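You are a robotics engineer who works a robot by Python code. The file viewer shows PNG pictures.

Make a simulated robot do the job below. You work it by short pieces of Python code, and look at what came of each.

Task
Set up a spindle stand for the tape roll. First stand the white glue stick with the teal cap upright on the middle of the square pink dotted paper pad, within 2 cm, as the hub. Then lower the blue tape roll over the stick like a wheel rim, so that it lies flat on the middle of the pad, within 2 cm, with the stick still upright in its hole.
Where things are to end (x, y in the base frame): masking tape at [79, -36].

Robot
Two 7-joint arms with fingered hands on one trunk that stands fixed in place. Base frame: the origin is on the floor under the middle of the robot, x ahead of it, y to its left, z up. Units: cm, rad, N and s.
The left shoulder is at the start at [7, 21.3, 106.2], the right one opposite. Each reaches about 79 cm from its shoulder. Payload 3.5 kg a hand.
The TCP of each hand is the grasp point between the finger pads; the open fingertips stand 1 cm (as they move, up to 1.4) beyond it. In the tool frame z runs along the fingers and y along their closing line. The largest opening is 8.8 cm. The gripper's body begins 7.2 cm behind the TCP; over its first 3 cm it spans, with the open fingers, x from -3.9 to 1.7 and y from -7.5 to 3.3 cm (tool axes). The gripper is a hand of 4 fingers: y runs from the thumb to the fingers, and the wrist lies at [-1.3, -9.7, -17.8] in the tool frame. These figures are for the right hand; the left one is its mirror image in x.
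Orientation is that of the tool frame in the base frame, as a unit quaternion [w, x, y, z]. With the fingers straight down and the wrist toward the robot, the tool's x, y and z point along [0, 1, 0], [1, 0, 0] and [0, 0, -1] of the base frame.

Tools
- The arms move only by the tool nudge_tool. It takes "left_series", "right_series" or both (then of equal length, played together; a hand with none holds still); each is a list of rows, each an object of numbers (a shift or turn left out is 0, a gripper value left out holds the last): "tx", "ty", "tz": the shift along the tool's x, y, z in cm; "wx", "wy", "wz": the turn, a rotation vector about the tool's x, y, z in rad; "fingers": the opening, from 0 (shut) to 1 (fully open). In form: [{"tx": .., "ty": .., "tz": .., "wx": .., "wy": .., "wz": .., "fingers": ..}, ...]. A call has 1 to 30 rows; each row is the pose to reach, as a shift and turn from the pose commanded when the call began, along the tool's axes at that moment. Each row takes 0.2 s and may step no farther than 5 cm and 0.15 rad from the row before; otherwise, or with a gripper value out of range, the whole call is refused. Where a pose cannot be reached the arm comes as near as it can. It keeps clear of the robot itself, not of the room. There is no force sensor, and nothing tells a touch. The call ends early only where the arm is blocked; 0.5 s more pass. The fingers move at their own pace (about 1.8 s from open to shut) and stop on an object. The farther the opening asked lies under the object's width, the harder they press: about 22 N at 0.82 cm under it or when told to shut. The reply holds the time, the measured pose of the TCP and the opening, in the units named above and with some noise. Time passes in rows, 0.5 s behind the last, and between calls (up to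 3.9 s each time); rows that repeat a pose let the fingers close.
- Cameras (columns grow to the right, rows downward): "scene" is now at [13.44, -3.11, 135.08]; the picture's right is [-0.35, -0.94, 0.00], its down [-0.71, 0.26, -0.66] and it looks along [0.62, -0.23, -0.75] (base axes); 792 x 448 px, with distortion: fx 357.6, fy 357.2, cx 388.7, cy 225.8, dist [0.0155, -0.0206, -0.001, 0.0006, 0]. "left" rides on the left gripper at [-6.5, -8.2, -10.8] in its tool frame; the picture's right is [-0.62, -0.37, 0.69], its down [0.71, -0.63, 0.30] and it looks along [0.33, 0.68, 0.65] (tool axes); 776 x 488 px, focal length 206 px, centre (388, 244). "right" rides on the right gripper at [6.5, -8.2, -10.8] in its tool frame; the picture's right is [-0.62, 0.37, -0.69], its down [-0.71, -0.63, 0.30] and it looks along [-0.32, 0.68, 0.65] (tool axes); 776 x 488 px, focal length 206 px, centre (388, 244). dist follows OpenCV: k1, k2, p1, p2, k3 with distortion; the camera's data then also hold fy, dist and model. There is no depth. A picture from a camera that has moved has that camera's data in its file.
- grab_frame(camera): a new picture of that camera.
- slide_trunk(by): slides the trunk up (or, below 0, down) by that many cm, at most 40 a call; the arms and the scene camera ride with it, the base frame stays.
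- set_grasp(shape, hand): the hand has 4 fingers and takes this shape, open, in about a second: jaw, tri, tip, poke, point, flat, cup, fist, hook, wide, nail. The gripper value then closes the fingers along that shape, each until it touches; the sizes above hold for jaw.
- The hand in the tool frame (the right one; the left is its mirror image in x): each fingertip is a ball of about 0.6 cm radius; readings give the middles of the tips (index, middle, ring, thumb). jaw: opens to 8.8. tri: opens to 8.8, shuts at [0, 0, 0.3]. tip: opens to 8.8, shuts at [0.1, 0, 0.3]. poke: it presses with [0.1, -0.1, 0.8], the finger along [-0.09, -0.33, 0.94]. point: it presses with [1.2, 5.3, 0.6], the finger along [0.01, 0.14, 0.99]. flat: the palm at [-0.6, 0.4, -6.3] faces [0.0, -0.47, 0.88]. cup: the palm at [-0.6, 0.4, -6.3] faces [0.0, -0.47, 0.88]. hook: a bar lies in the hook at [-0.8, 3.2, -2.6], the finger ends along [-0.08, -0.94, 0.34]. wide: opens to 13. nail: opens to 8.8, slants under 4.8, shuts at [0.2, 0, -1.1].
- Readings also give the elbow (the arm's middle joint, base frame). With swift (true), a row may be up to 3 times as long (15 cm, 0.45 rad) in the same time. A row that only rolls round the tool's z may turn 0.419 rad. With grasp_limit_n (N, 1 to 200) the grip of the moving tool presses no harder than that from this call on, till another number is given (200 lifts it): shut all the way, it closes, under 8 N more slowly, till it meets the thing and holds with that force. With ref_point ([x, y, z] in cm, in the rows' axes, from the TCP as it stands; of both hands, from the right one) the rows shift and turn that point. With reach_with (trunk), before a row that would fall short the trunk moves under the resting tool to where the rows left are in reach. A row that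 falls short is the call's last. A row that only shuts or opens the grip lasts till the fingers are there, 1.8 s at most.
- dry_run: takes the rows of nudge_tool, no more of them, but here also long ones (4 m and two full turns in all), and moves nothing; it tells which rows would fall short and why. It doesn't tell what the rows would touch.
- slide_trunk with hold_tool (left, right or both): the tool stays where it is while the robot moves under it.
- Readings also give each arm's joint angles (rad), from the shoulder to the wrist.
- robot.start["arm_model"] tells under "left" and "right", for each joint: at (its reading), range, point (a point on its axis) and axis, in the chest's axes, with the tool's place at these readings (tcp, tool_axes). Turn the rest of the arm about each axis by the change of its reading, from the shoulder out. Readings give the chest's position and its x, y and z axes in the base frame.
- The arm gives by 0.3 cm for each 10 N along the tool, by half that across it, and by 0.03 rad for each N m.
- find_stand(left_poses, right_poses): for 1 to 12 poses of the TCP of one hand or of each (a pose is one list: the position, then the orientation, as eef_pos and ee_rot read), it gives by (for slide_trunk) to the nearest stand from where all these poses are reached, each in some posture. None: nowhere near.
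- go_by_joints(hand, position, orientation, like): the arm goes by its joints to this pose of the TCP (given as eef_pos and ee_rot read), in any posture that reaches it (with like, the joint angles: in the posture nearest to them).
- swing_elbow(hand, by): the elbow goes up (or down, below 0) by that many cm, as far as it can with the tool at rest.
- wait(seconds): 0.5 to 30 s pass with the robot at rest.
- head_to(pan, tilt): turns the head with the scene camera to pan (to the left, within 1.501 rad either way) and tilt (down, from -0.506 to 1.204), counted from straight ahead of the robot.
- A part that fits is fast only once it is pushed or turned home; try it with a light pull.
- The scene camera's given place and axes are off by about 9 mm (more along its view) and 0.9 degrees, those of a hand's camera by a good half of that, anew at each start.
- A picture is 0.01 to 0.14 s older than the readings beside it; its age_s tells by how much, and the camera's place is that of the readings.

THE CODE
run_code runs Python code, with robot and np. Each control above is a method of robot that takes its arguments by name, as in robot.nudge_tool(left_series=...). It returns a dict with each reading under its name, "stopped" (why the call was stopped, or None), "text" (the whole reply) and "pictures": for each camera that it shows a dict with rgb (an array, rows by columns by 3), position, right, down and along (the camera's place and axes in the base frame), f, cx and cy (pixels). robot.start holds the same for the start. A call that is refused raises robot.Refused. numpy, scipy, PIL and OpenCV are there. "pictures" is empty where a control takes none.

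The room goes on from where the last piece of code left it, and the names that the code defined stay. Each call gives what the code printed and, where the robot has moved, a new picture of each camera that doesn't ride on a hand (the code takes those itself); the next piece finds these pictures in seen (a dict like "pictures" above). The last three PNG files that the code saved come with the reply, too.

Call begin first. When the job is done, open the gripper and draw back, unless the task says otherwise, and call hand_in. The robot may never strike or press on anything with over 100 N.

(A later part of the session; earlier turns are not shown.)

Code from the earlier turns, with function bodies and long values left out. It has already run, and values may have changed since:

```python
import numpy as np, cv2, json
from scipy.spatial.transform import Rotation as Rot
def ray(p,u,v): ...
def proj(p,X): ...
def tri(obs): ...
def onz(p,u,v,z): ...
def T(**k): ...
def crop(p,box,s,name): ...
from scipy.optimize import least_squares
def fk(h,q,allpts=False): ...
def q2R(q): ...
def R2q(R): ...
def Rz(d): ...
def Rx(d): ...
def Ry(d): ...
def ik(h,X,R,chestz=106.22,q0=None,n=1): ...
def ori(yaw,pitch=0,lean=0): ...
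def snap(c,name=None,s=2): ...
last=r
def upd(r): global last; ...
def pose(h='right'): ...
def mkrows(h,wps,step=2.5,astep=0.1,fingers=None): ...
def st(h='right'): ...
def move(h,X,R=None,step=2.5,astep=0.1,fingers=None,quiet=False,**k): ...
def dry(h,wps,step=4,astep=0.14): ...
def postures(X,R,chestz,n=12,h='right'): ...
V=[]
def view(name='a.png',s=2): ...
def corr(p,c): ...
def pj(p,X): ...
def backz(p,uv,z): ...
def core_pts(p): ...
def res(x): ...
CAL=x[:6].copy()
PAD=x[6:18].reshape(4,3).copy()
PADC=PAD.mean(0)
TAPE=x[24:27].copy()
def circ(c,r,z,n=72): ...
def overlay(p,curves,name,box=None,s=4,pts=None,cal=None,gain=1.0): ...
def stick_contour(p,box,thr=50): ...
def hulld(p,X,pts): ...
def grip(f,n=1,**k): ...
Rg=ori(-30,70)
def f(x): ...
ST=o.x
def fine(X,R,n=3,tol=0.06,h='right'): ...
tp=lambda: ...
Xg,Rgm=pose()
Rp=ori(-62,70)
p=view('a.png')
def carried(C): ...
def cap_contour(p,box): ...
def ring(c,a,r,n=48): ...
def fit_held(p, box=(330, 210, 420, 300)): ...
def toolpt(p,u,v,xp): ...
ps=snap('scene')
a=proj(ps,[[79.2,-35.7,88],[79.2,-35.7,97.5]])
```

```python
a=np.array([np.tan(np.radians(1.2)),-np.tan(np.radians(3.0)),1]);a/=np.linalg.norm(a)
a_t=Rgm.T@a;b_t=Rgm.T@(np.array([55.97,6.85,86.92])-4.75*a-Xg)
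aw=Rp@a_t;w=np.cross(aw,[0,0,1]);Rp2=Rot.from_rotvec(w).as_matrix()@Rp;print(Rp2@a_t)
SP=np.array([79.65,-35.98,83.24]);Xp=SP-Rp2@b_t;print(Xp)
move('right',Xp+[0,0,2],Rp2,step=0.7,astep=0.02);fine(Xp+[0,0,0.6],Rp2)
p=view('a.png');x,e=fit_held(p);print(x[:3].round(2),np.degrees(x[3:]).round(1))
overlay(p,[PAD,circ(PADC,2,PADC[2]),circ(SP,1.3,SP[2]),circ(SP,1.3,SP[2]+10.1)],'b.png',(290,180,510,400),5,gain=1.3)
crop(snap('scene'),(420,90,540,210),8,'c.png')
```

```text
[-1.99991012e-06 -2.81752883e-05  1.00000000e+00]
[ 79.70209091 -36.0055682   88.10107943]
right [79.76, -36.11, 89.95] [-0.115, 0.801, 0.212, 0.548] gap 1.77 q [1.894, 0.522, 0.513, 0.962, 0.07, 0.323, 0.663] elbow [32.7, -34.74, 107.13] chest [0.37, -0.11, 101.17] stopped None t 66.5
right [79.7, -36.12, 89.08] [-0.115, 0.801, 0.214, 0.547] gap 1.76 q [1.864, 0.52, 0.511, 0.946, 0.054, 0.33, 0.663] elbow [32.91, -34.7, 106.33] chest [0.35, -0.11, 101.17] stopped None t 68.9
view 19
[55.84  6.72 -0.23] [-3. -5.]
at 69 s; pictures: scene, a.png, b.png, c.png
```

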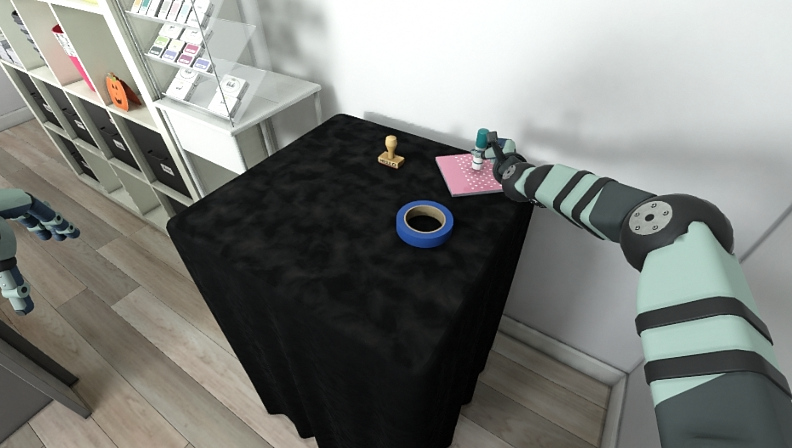

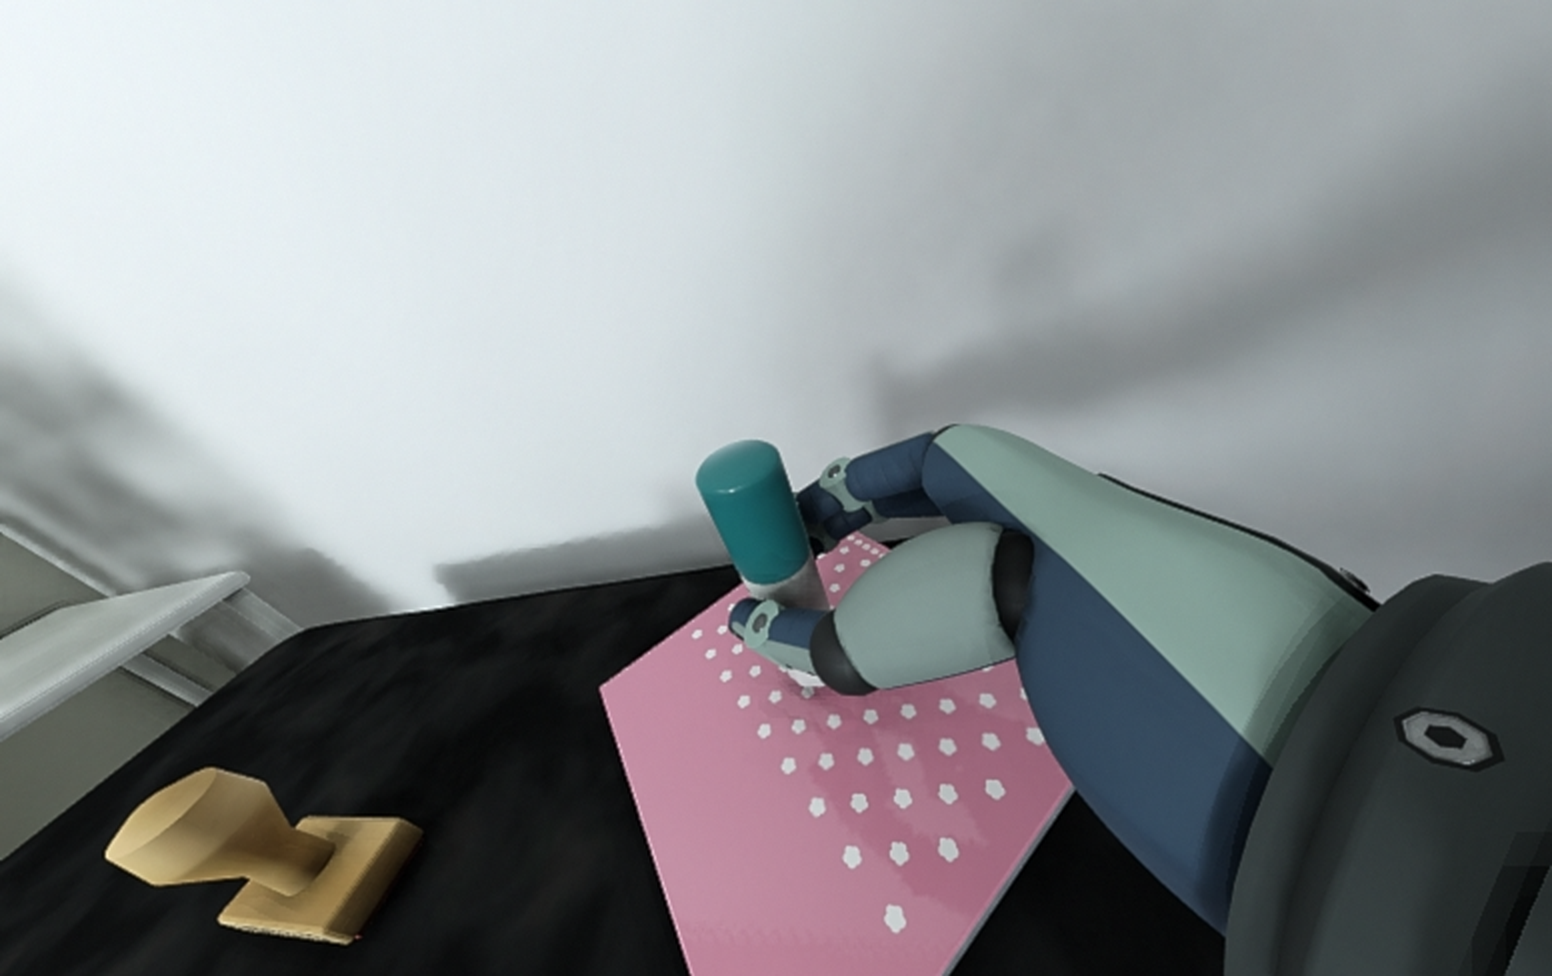

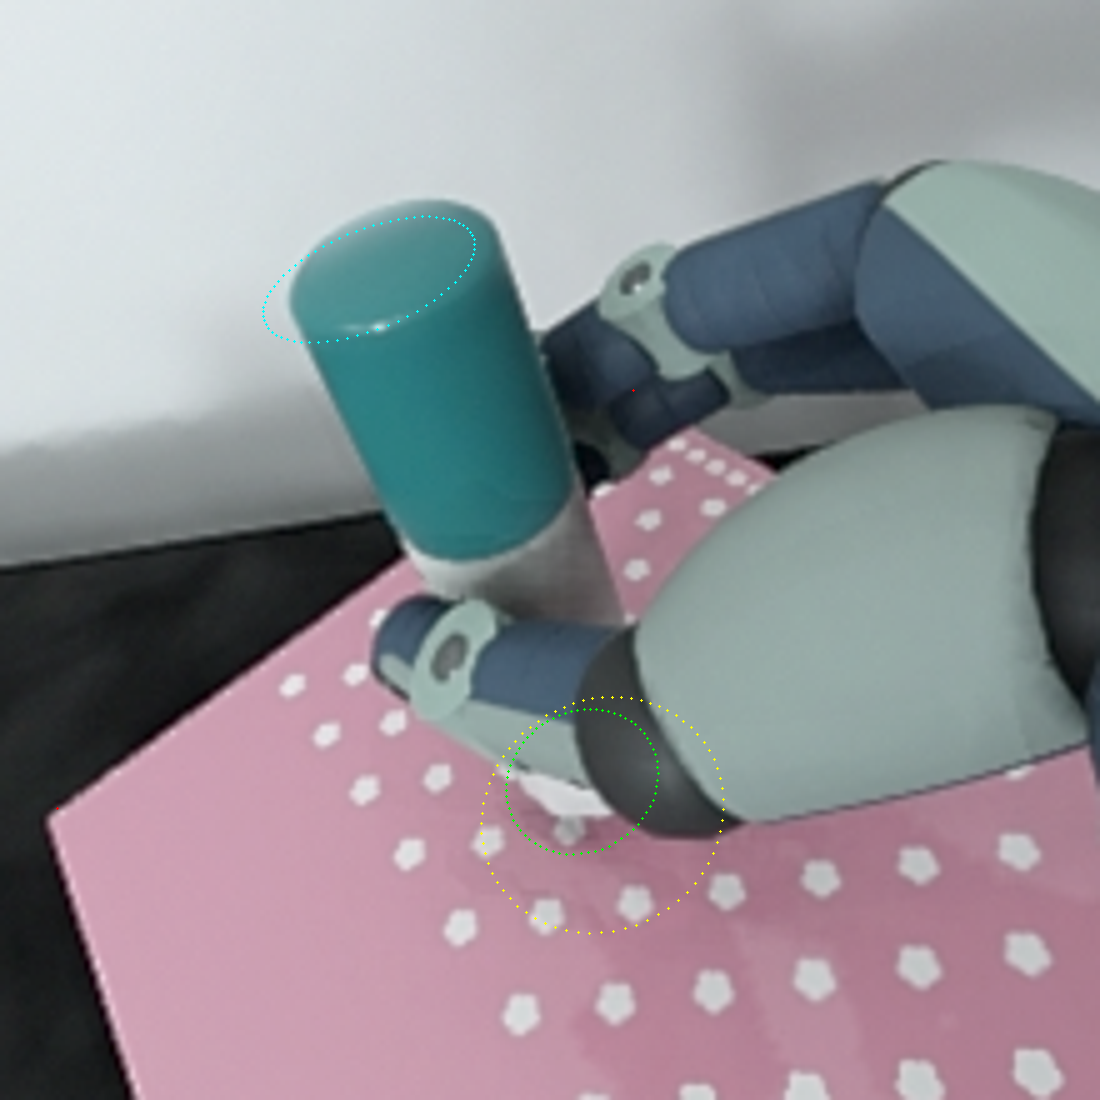

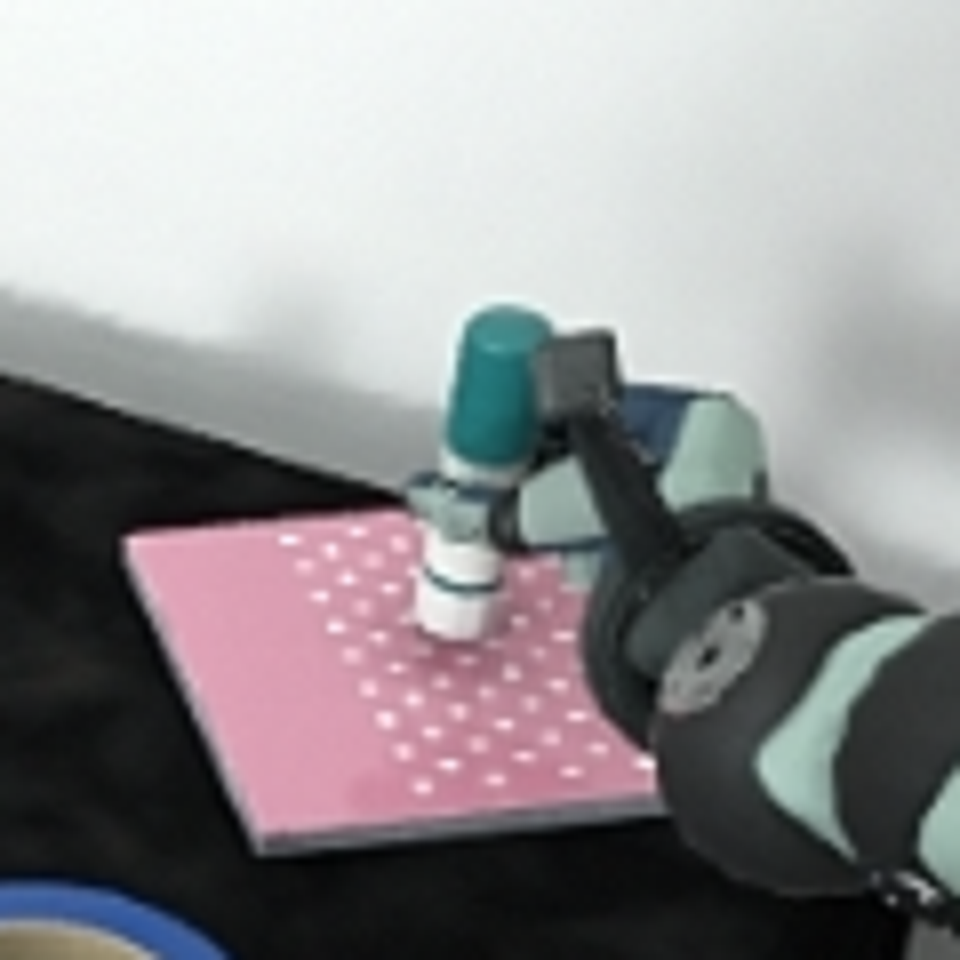

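```python
def rel(d,n=3,w=None,**k):
    R=pose()[1];t=R.T@np.array(d,float);ww=np.zeros(3) if w is None else R.T@np.array(w,float)
    rows=[dict(zip(['tx','ty','tz','wx','wy','wz'],map(float,np.r_[t,ww]*(i+1)/n))) for i in range(n)]
    rows+=[rows[-1]]
    upd(robot.nudge_tool(right_series=rows,**k));print(last['right_eef_pos'],last['right_ee_rot'],last['right_finger_gap'],last['stopped'])
def capc(p):
    c=cap_contour(p,(330,210,420,300));M=cv2.moments(c.astype(np.float32));return np.round([M['m10']/M['m00'],M['m01']/M['m00']],2)
print(capc(V[-1]))
for i in range(2):
    rel([0,0,-0.3]);p=view('a.png');print(capc(p))
overlay(p,[PAD,circ(PADC,2,PADC[2]),circ(SP,1.3,SP[2]),circ(SP,1.3,SP[2]+9.5)],'a.png',(290,180,510,400),5,gain=1.3)
crop(snap('scene'),(420,90,540,210),8,'c.png')
```

```text
[376.3  255.01]
[79.73, -36.07, 88.55] [-0.115, 0.801, 0.214, 0.547] 1.82 None
view 20
[378.44 256.69]
[79.58, -36.19, 88.25] [-0.115, 0.801, 0.214, 0.547] 1.82 None
view 21
[378.54 256.65]
at 71 s; pictures: scene, a.png, c.png
```

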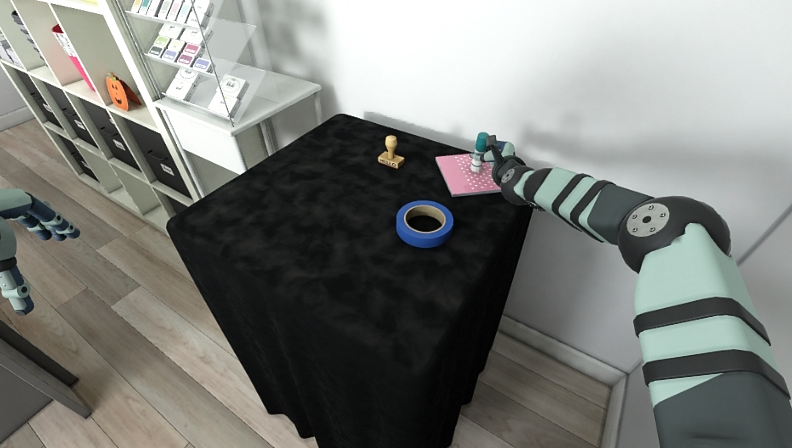

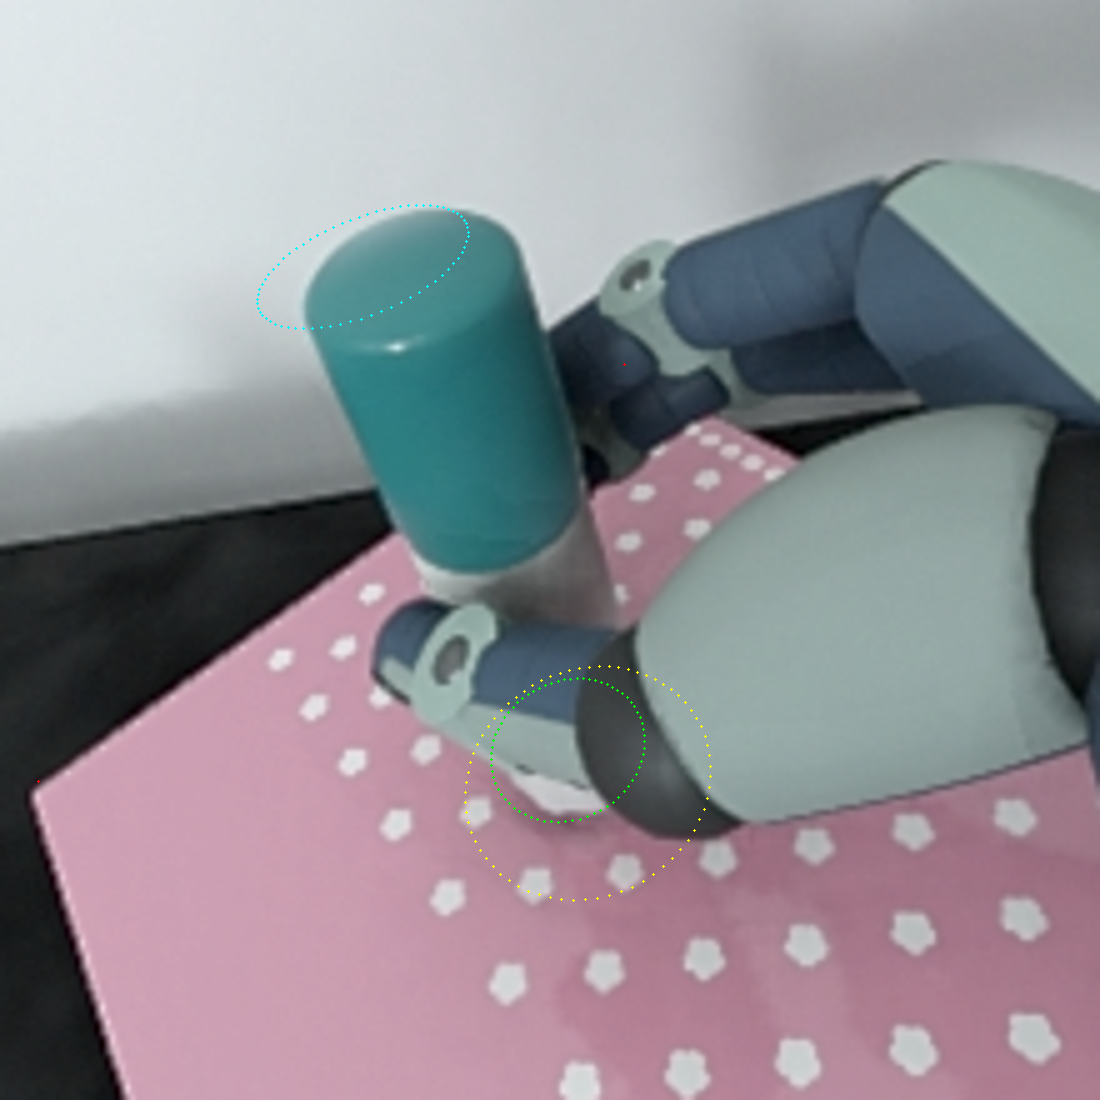

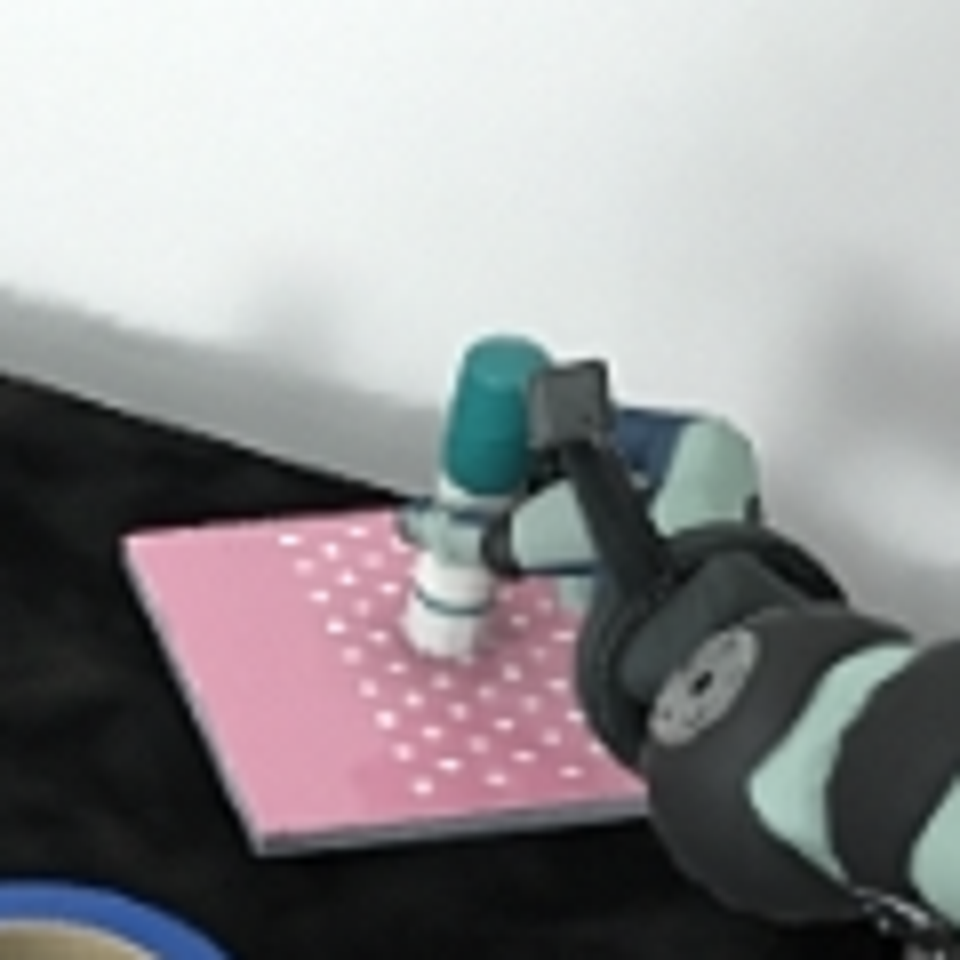

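```python
X,R=pose();w=-np.radians(2.2)*R[:,1]
print('top moves',np.cross(w,[0,0,1]))
rel(np.cross(w,[0,0,4.8])+[0.05,0.05,0],w=w);p=view('a.png');print(capc(p))
for i in range(2):
    rel([0,0,-0.2]);p=view('a.png');print(capc(p))
overlay(p,[PAD,circ(PADC,2,PADC[2]),circ(SP,1.3,SP[2]),circ(SP,1.3,SP[2]+9.5)],'a.png',(290,180,510,400),5,gain=1.3)
crop(snap('scene'),(420,90,540,210),8,'c.png')
```

```text
top moves [ 0.03386399  0.01799745 -0.        ]
[80.01, -36.03, 88.23] [-0.114, 0.81, 0.214, 0.534] 1.82 None
view 22
[378.65 256.58]
[79.95, -36.01, 88.1] [-0.114, 0.81, 0.214, 0.534] 1.82 None
view 23
[378.31 256.16]
[79.96, -36.04, 88.08] [-0.115, 0.809, 0.214, 0.535] 1.82 None
view 24
[377.27 254.12]
at 73 s; pictures: scene, a.png, c.png
```

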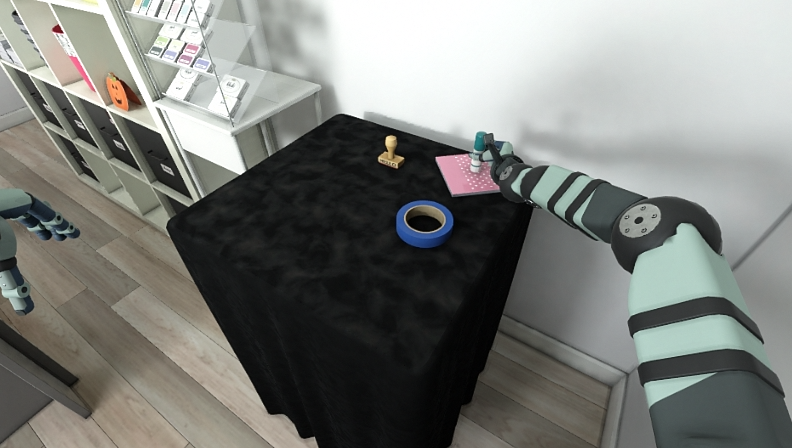

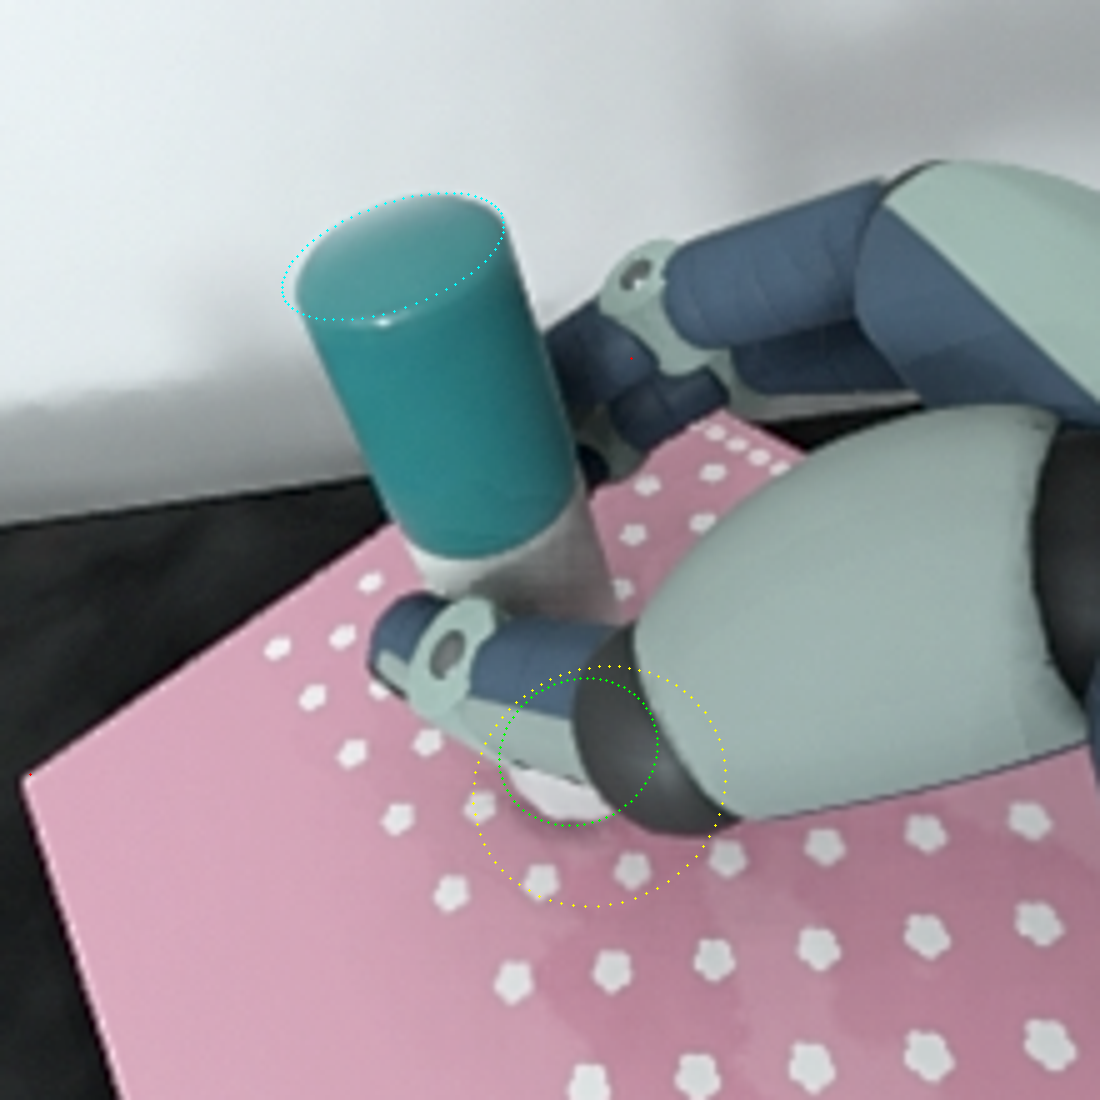

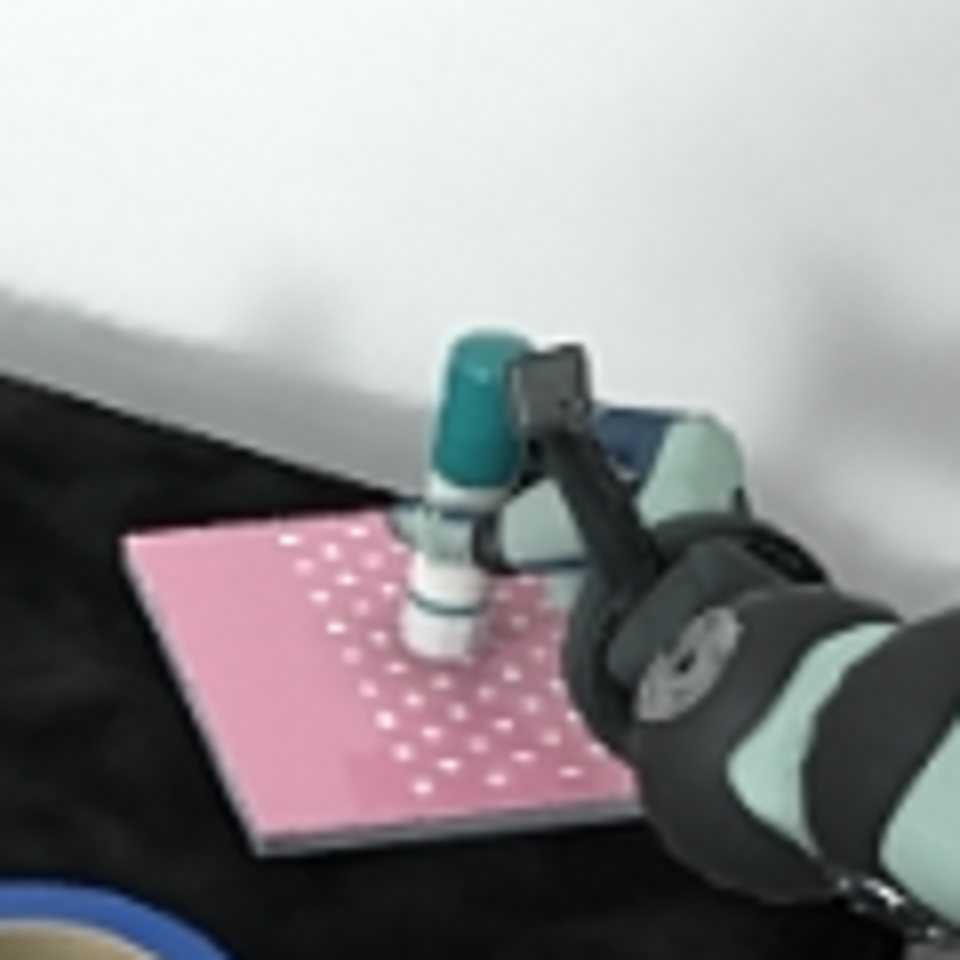

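```python
rows=[{'fingers':float(g/8.8)} for g in [1.6,2.0,2.4,2.8,3.2,3.8,4.6,5.5,6.2]]
upd(robot.nudge_tool(right_series=rows));st();print(last['right_fingertips'])
p=view('a.png');print(capc(p))
overlay(p,[PAD,circ(PADC,2,PADC[2]),circ(SP,1.3,SP[2]),circ(SP,1.3,SP[2]+9.5)],'a.png',(290,180,510,400),5,gain=1.3)
crop(snap('scene'),(420,90,540,210),8,'c.png')
```

```text
right [79.98, -36.09, 87.96] [-0.114, 0.81, 0.214, 0.534] gap 6.15 q [1.841, 0.499, 0.513, 0.913, 0.075, 0.304, 0.667] elbow [33.27, -34.18, 105.52] chest [0.35, -0.11, 101.17] stopped None t 77.5
[[0.8, 3.66, 0.31], [-0.74, 3.69, 0.28], [-2.12, -0.59, -4.67], [-0.03, -3.7, 0.34]]
view 25
[377.42 252.17]
at 77 s; pictures: scene, a.png, c.png
```

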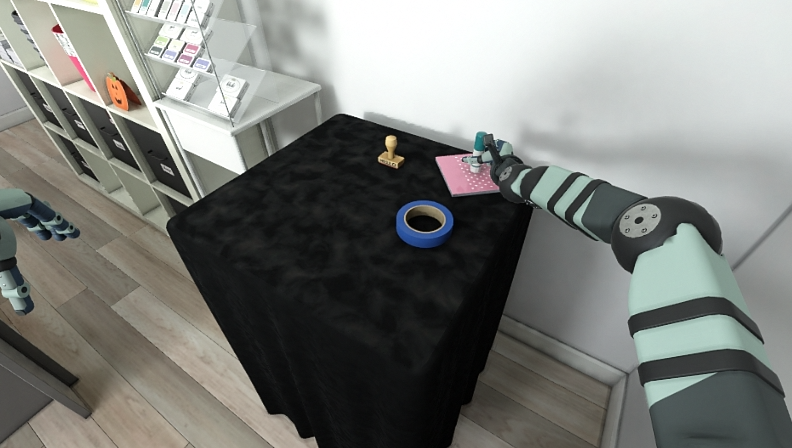

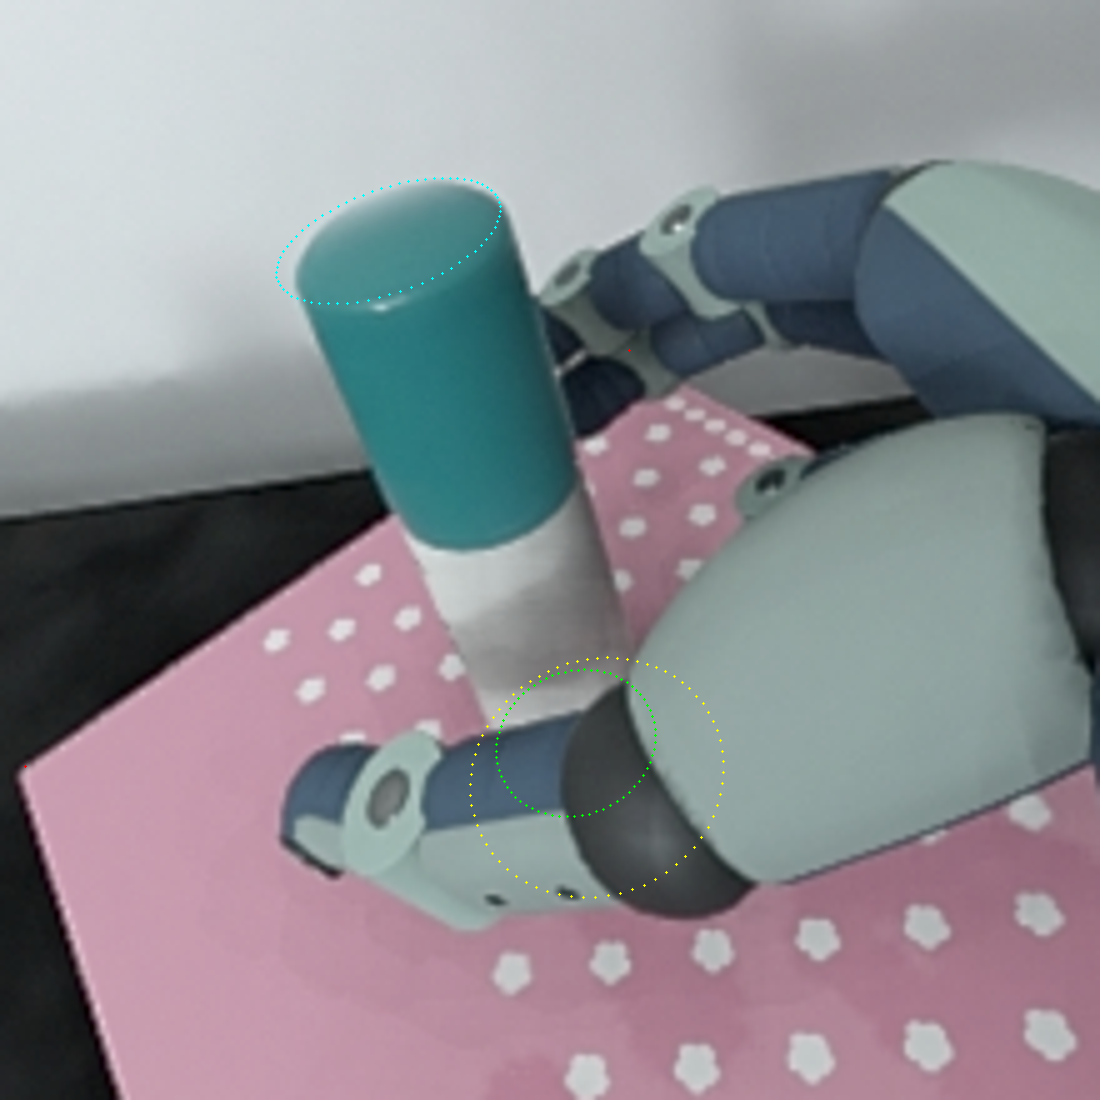

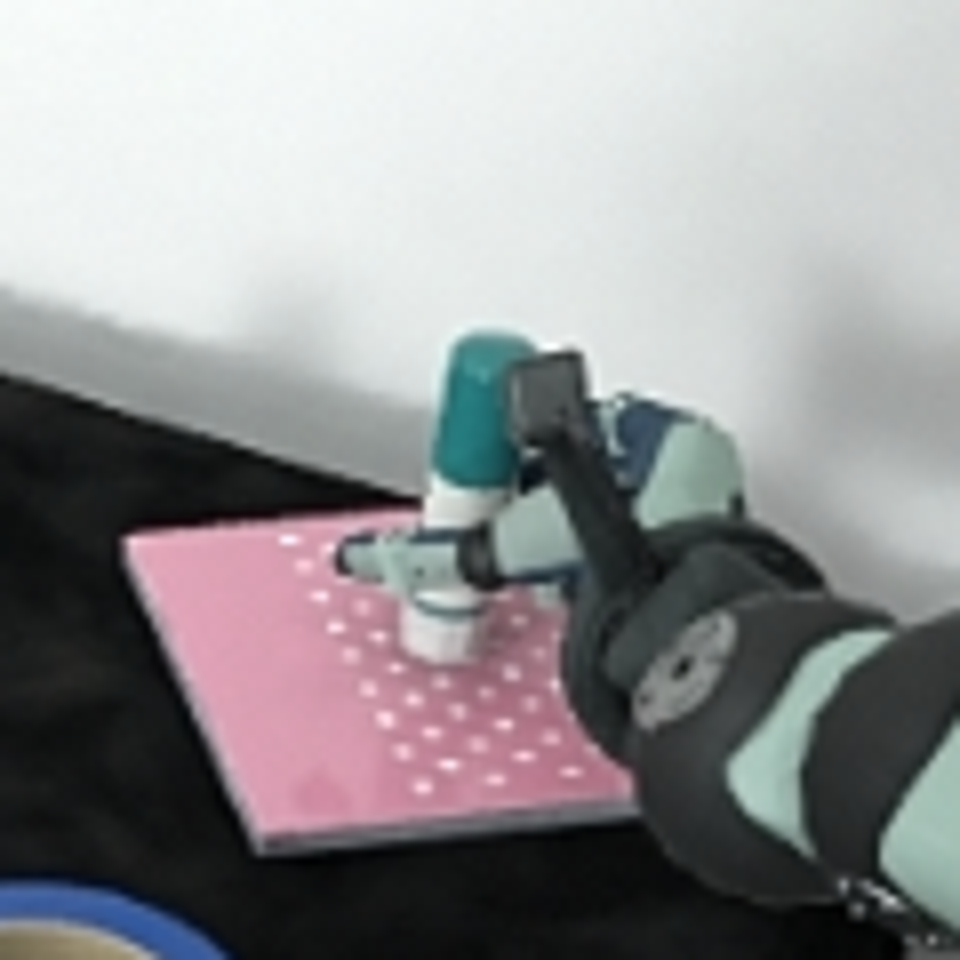

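```python
X,R=pose();move('right',X-8*R[:,2],R,step=0.8);p1=view('a.png')
Rt=ori(-12,0,-15)
move('right',[68,-38,95],ori(-35,35,-8),step=1.5)
move('right',[68,-35,93],Rt,step=1.5);p2=view('b.png')
cv=[PAD,circ(PADC,2,PADC[2]),circ(SP,1.3,SP[2]),circ(SP,1.3,SP[2]+9.5)]
overlay(p1,cv,'a.png',(250,200,470,400),5,gain=1.3)
overlay(p2,cv,'b.png',(230,160,450,360),5,gain=1.3)
```

```text
right [73.42, -39.25, 91.17] [-0.114, 0.81, 0.214, 0.534] gap 6.18 q [2.133, 0.721, 0.401, 1.337, 0.049, 0.422, 0.559] elbow [28.0, -40.44, 111.19] chest [0.3, -0.14, 101.17] stopped None t 79.9
view 26
right [68.02, -38.0, 95.04] [-0.079, 0.854, 0.422, 0.293] gap 6.22 q [2.466, 0.613, 0.187, 1.384, 0.218, -0.096, 0.18] elbow [24.34, -37.8, 118.66] chest [0.31, -0.12, 101.17] stopped None t 81.9
right [68.08, -34.95, 92.93] [0.103, 0.772, 0.622, 0.084] gap 6.22 q [2.435, 0.347, 0.075, 1.401, 0.22, -0.072, -0.239] elbow [27.32, -31.25, 120.27] chest [0.28, 0.04, 101.11] stopped None t 83.8
view 27
at 84 s; pictures: scene, a.png, b.png
```

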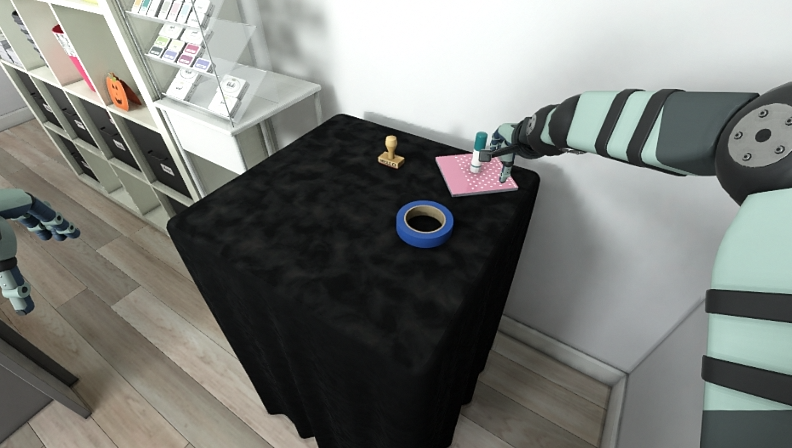

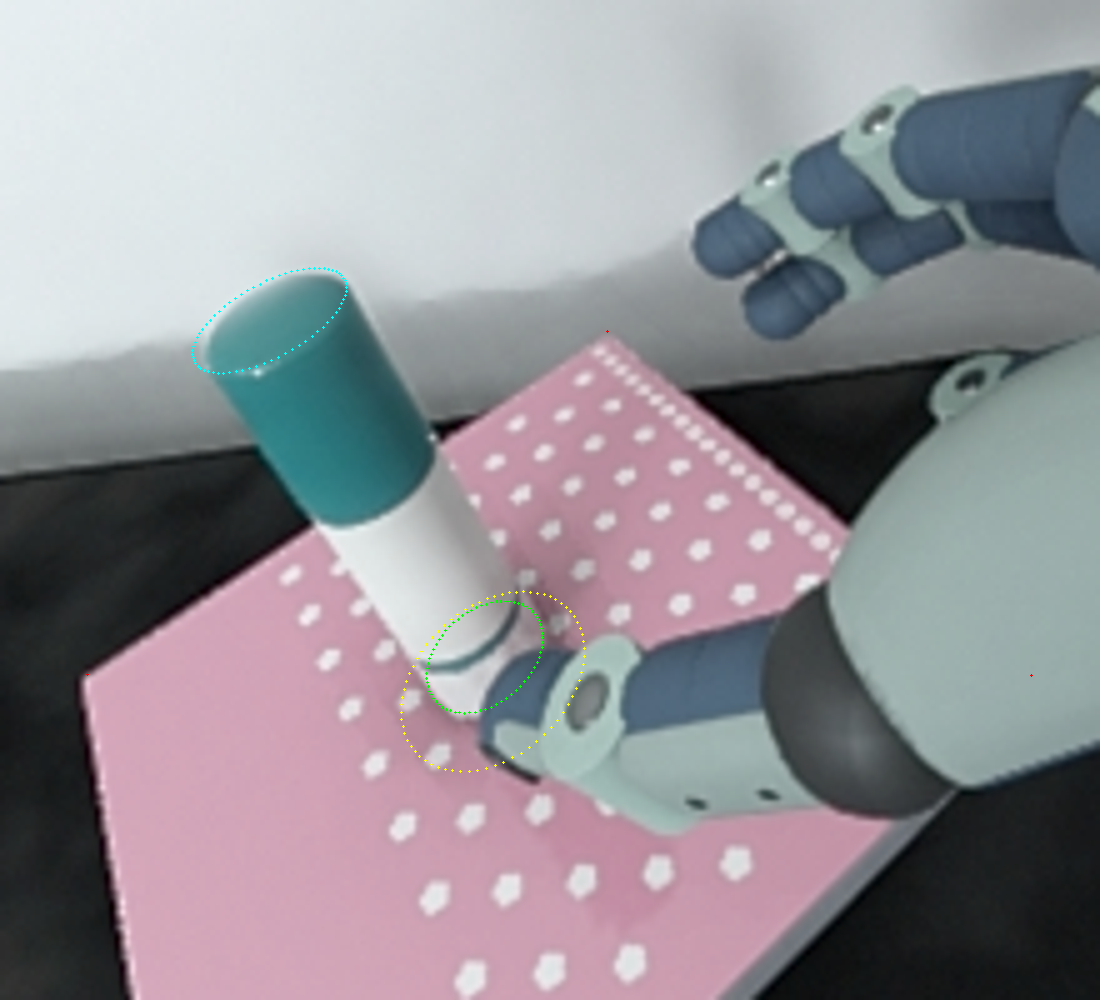

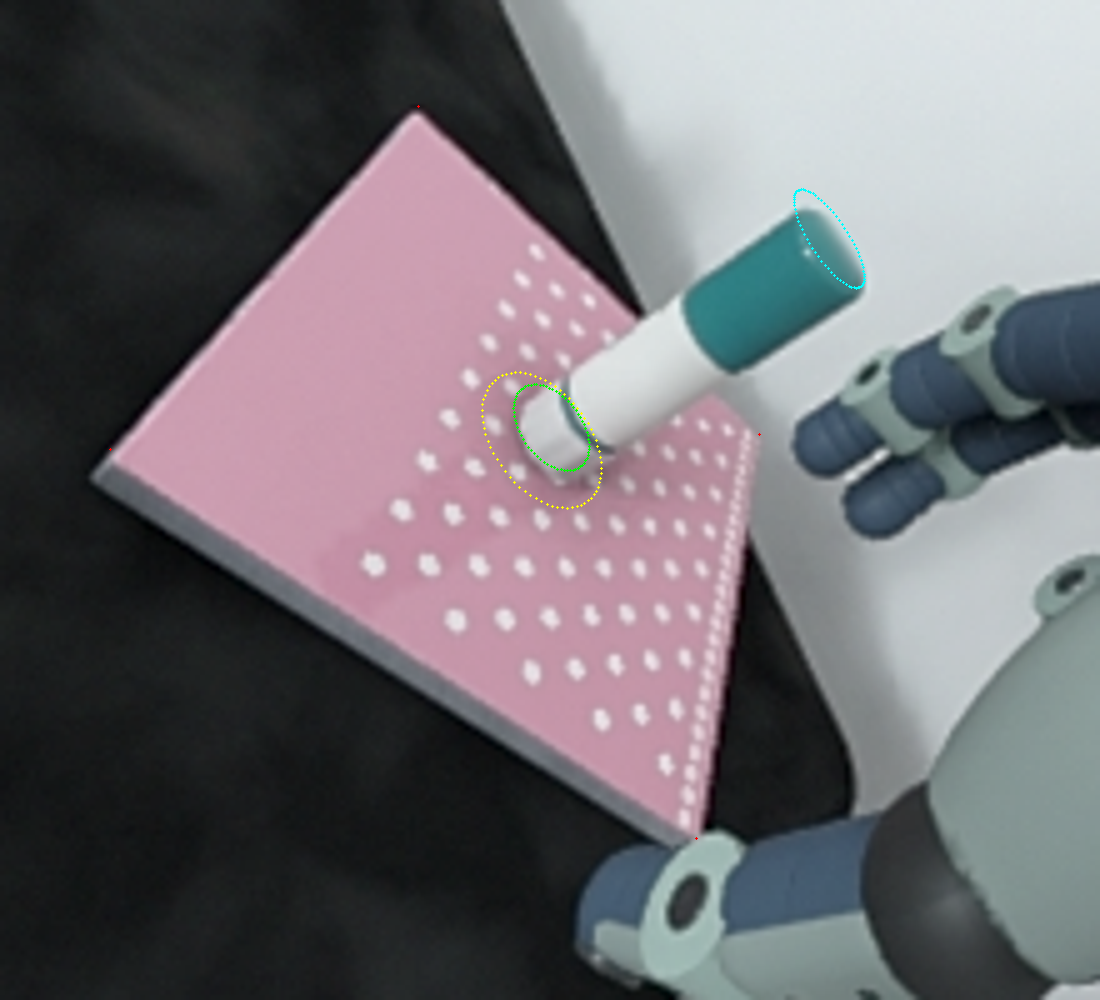

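```python
Rt=ori(-12,0,-13);d=Rz(-12)[:,0]
move('right',[61,-22,93],Rt,step=2)
upd(robot.slide_trunk(by=4));st()
TG=np.array([TAPE[0],TAPE[1],82.3+1.7])-4.78*d
TP=np.array([78.75,-35.9,83.24+1.7])-4.78*d
grip(3.2/8.8)
move('right',TG+[0,0,5],Rt,step=1.5);fine(TG+[0,0,4],Rt,n=1)
dry('right',[(TG,Rt),(TG+[0,0,12],Rt),(TP+[0,0,11.5],Rt),(TP,Rt)])
for z in (0,11.5): print(ik('right',TP+[0,0,z],Rt,105.1,q0=last['right_joint angles']))
p=view('a.png')
tc=[circ(TAPE,3.8,TAPE[2]),circ(TAPE,5.65,TAPE[2]),circ(TAPE,5.65,82.3),circ(TAPE,3.8,82.3)]
overlay(p,tc,'b.png',(230,170,480,400),5,tp(),gain=1.4)
```

```text
right [60.94, -21.84, 93.04] [0.09, 0.771, 0.626, 0.072] gap 6.22 q [2.623, 0.145, 0.243, 1.806, 0.424, 0.058, 0.054] elbow [24.04, -24.9, 124.94] chest [0.26, 0.02, 101.11] stopped None t 85.9
right [60.98, -21.89, 96.98] [0.09, 0.771, 0.626, 0.072] gap 6.22 q [2.625, 0.152, 0.25, 1.805, 0.433, 0.056, 0.049] elbow [23.87, -24.92, 129.22] chest [0.31, 0.1, 105.07] stopped None t 87.0
grip 0.364 gap 3.32 [[0.7, 2.19, 0.39], [-0.66, 2.19, 0.23], [-2.12, -0.59, -4.67], [0.02, -2.28, 0.21]] None
right [59.22, -18.1, 88.97] [0.087, 0.772, 0.626, 0.069] gap 3.34 q [2.466, 0.056, 0.302, 1.89, 0.482, 0.258, 0.218] elbow [27.48, -22.15, 126.06] chest [0.29, 0.11, 105.07] stopped None t 90.8
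right [59.24, -17.83, 88.09] [0.088, 0.773, 0.624, 0.071] gap 3.34 q [2.438, 0.045, 0.305, 1.883, 0.487, 0.281, 0.239] elbow [28.1, -21.81, 125.8] chest [0.29, 0.12, 105.07] stopped None t 91.7
every row is in reach
right fingertips at the last pose, as now bent (base frame): [[76.4, -34.6, 85.0], [76.1, -36.0, 85.0], [72.1, -36.6, 89.3], [72.1, -34.4, 84.2]]
(np.float64(1.1250099875571735), array([ 1.99886707,  0.27643893,  0.06948599,  1.04401234,  0.09850044,
       -0.02630553, -0.14954932]))
(np.float64(1.1939087583235768), array([ 2.20991195,  0.28077504,  0.09557455,  1.04425721,  0.18087667,
       -0.22047   , -0.20867931]))
view 28
at 92 s; pictures: scene, a.png, b.png
```

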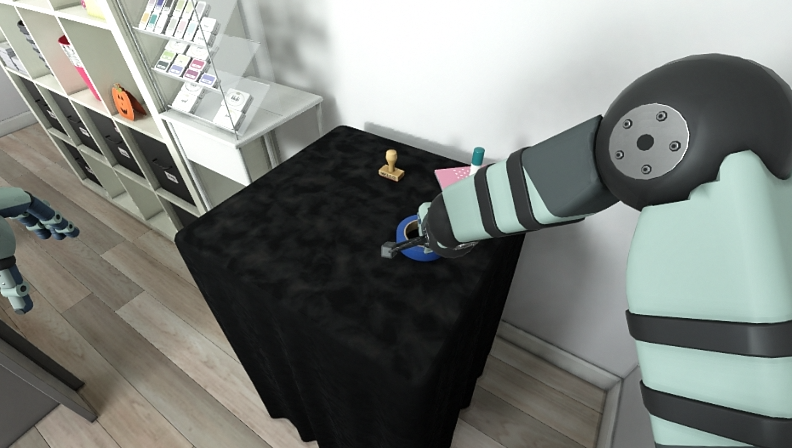

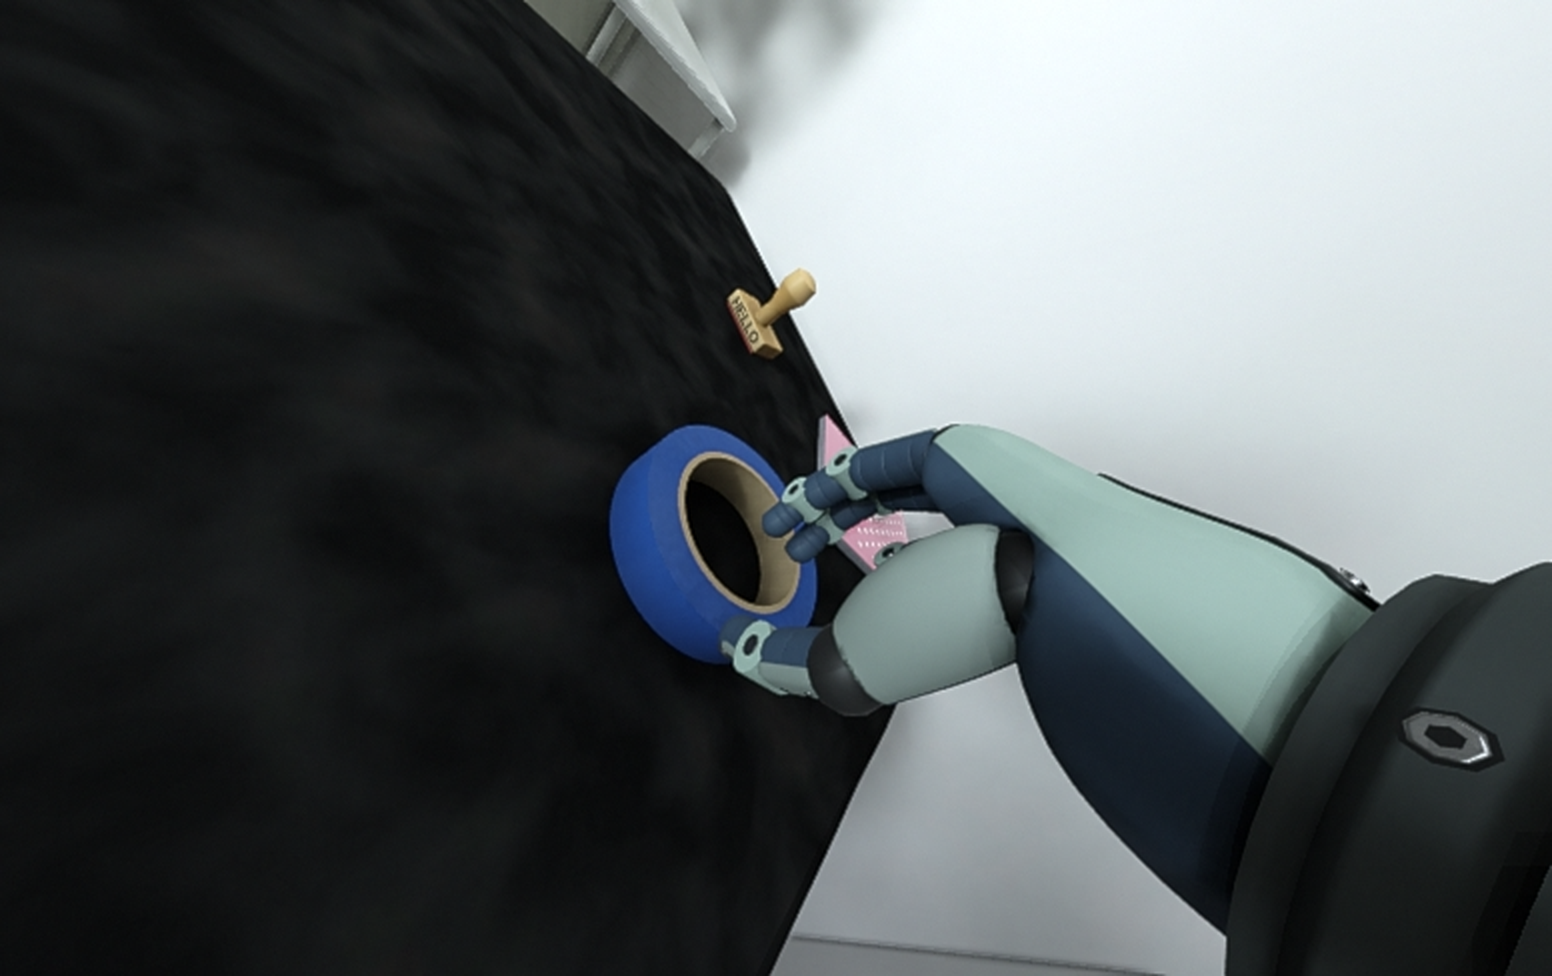

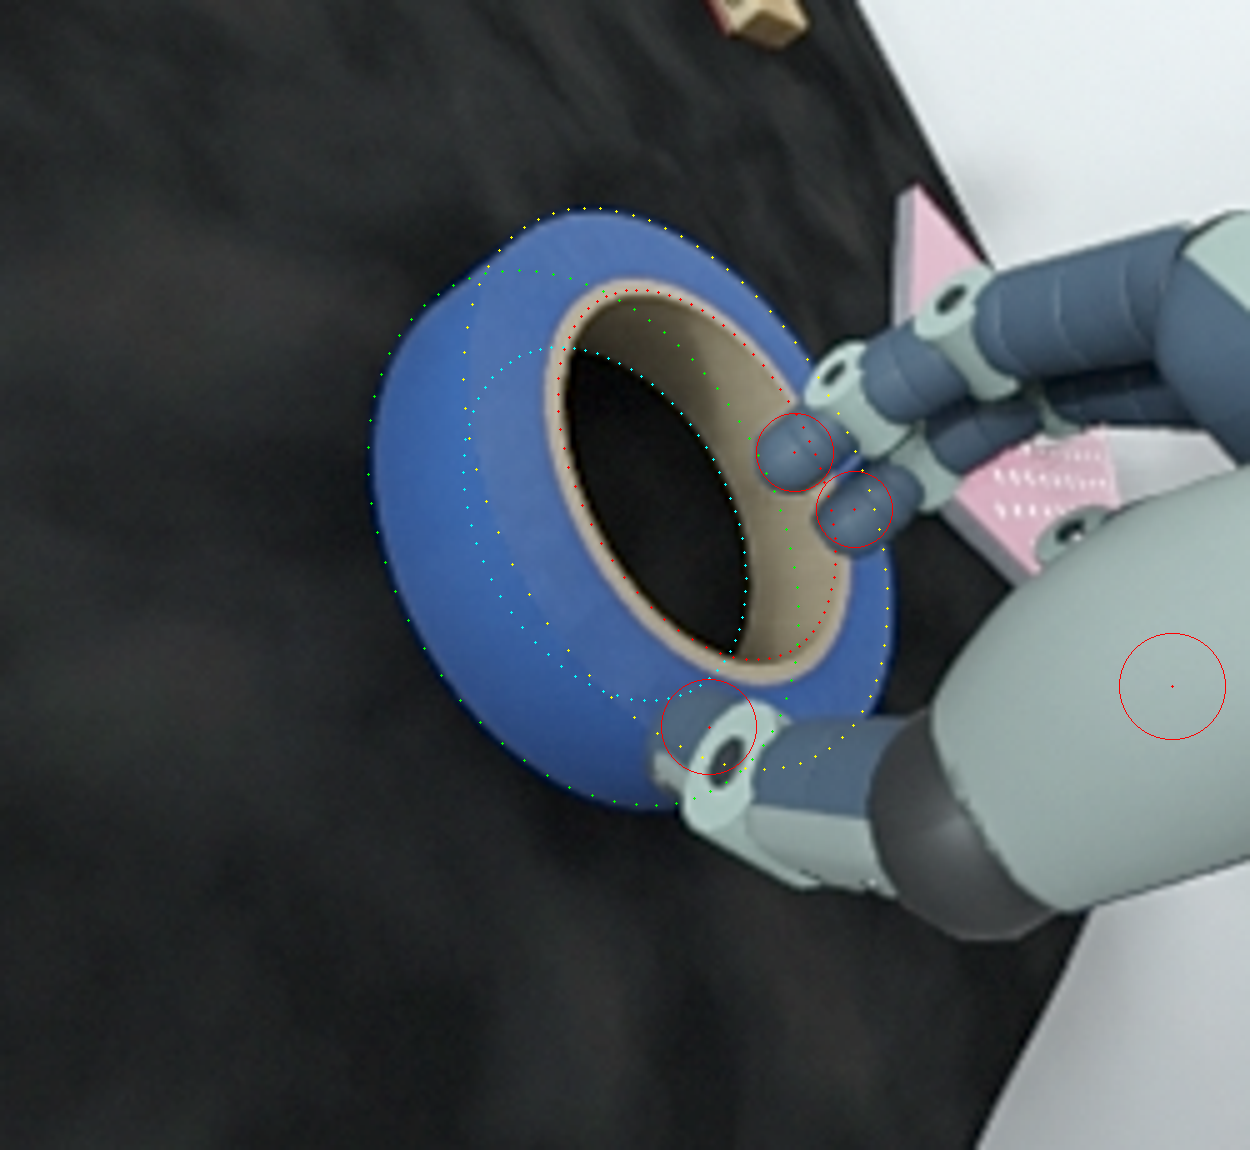

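```python
for z in (0,11.5):
    e,q=ik('right',TP+[0,0,z],Rt,105.1,q0=[2,0.4,0.2,0.8,0.1,0,-0.2]);e,q=ik('right',TP+[0,0,z],Rt,105.1,q0=q);print(round(e,2),q.round(2))
move('right',TG+[0,0,1.0],Rt,step=0.6);fine(TG+[0,0,0.1],Rt,n=2,tol=0.1);print(TG)
p=view('a.png');overlay(p,tc,'b.png',(260,150,510,380),5,tp(),gain=1.4)
```

```text
0.0 [ 1.89  0.43  0.53  0.89  0.38 -0.07 -0.55]
0.0 [ 2.1   0.38  0.46  0.85  0.48 -0.27 -0.54]
right [59.29, -17.95, 85.0] [0.088, 0.773, 0.624, 0.071] gap 3.34 q [2.358, 0.033, 0.291, 1.873, 0.482, 0.353, 0.258] elbow [29.7, -21.36, 124.08] chest [0.29, 0.1, 105.07] stopped None t 93.3
right [59.2, -18.09, 84.04] [0.09, 0.773, 0.624, 0.072] gap 3.34 q [2.334, 0.03, 0.284, 1.874, 0.482, 0.382, 0.264] elbow [30.29, -21.16, 123.69] chest [0.29, 0.09, 105.07] stopped None t 94.7
[ 59.29694063 -17.89659798  84.        ]
view 29
at 95 s; pictures: scene, a.png, b.png
```

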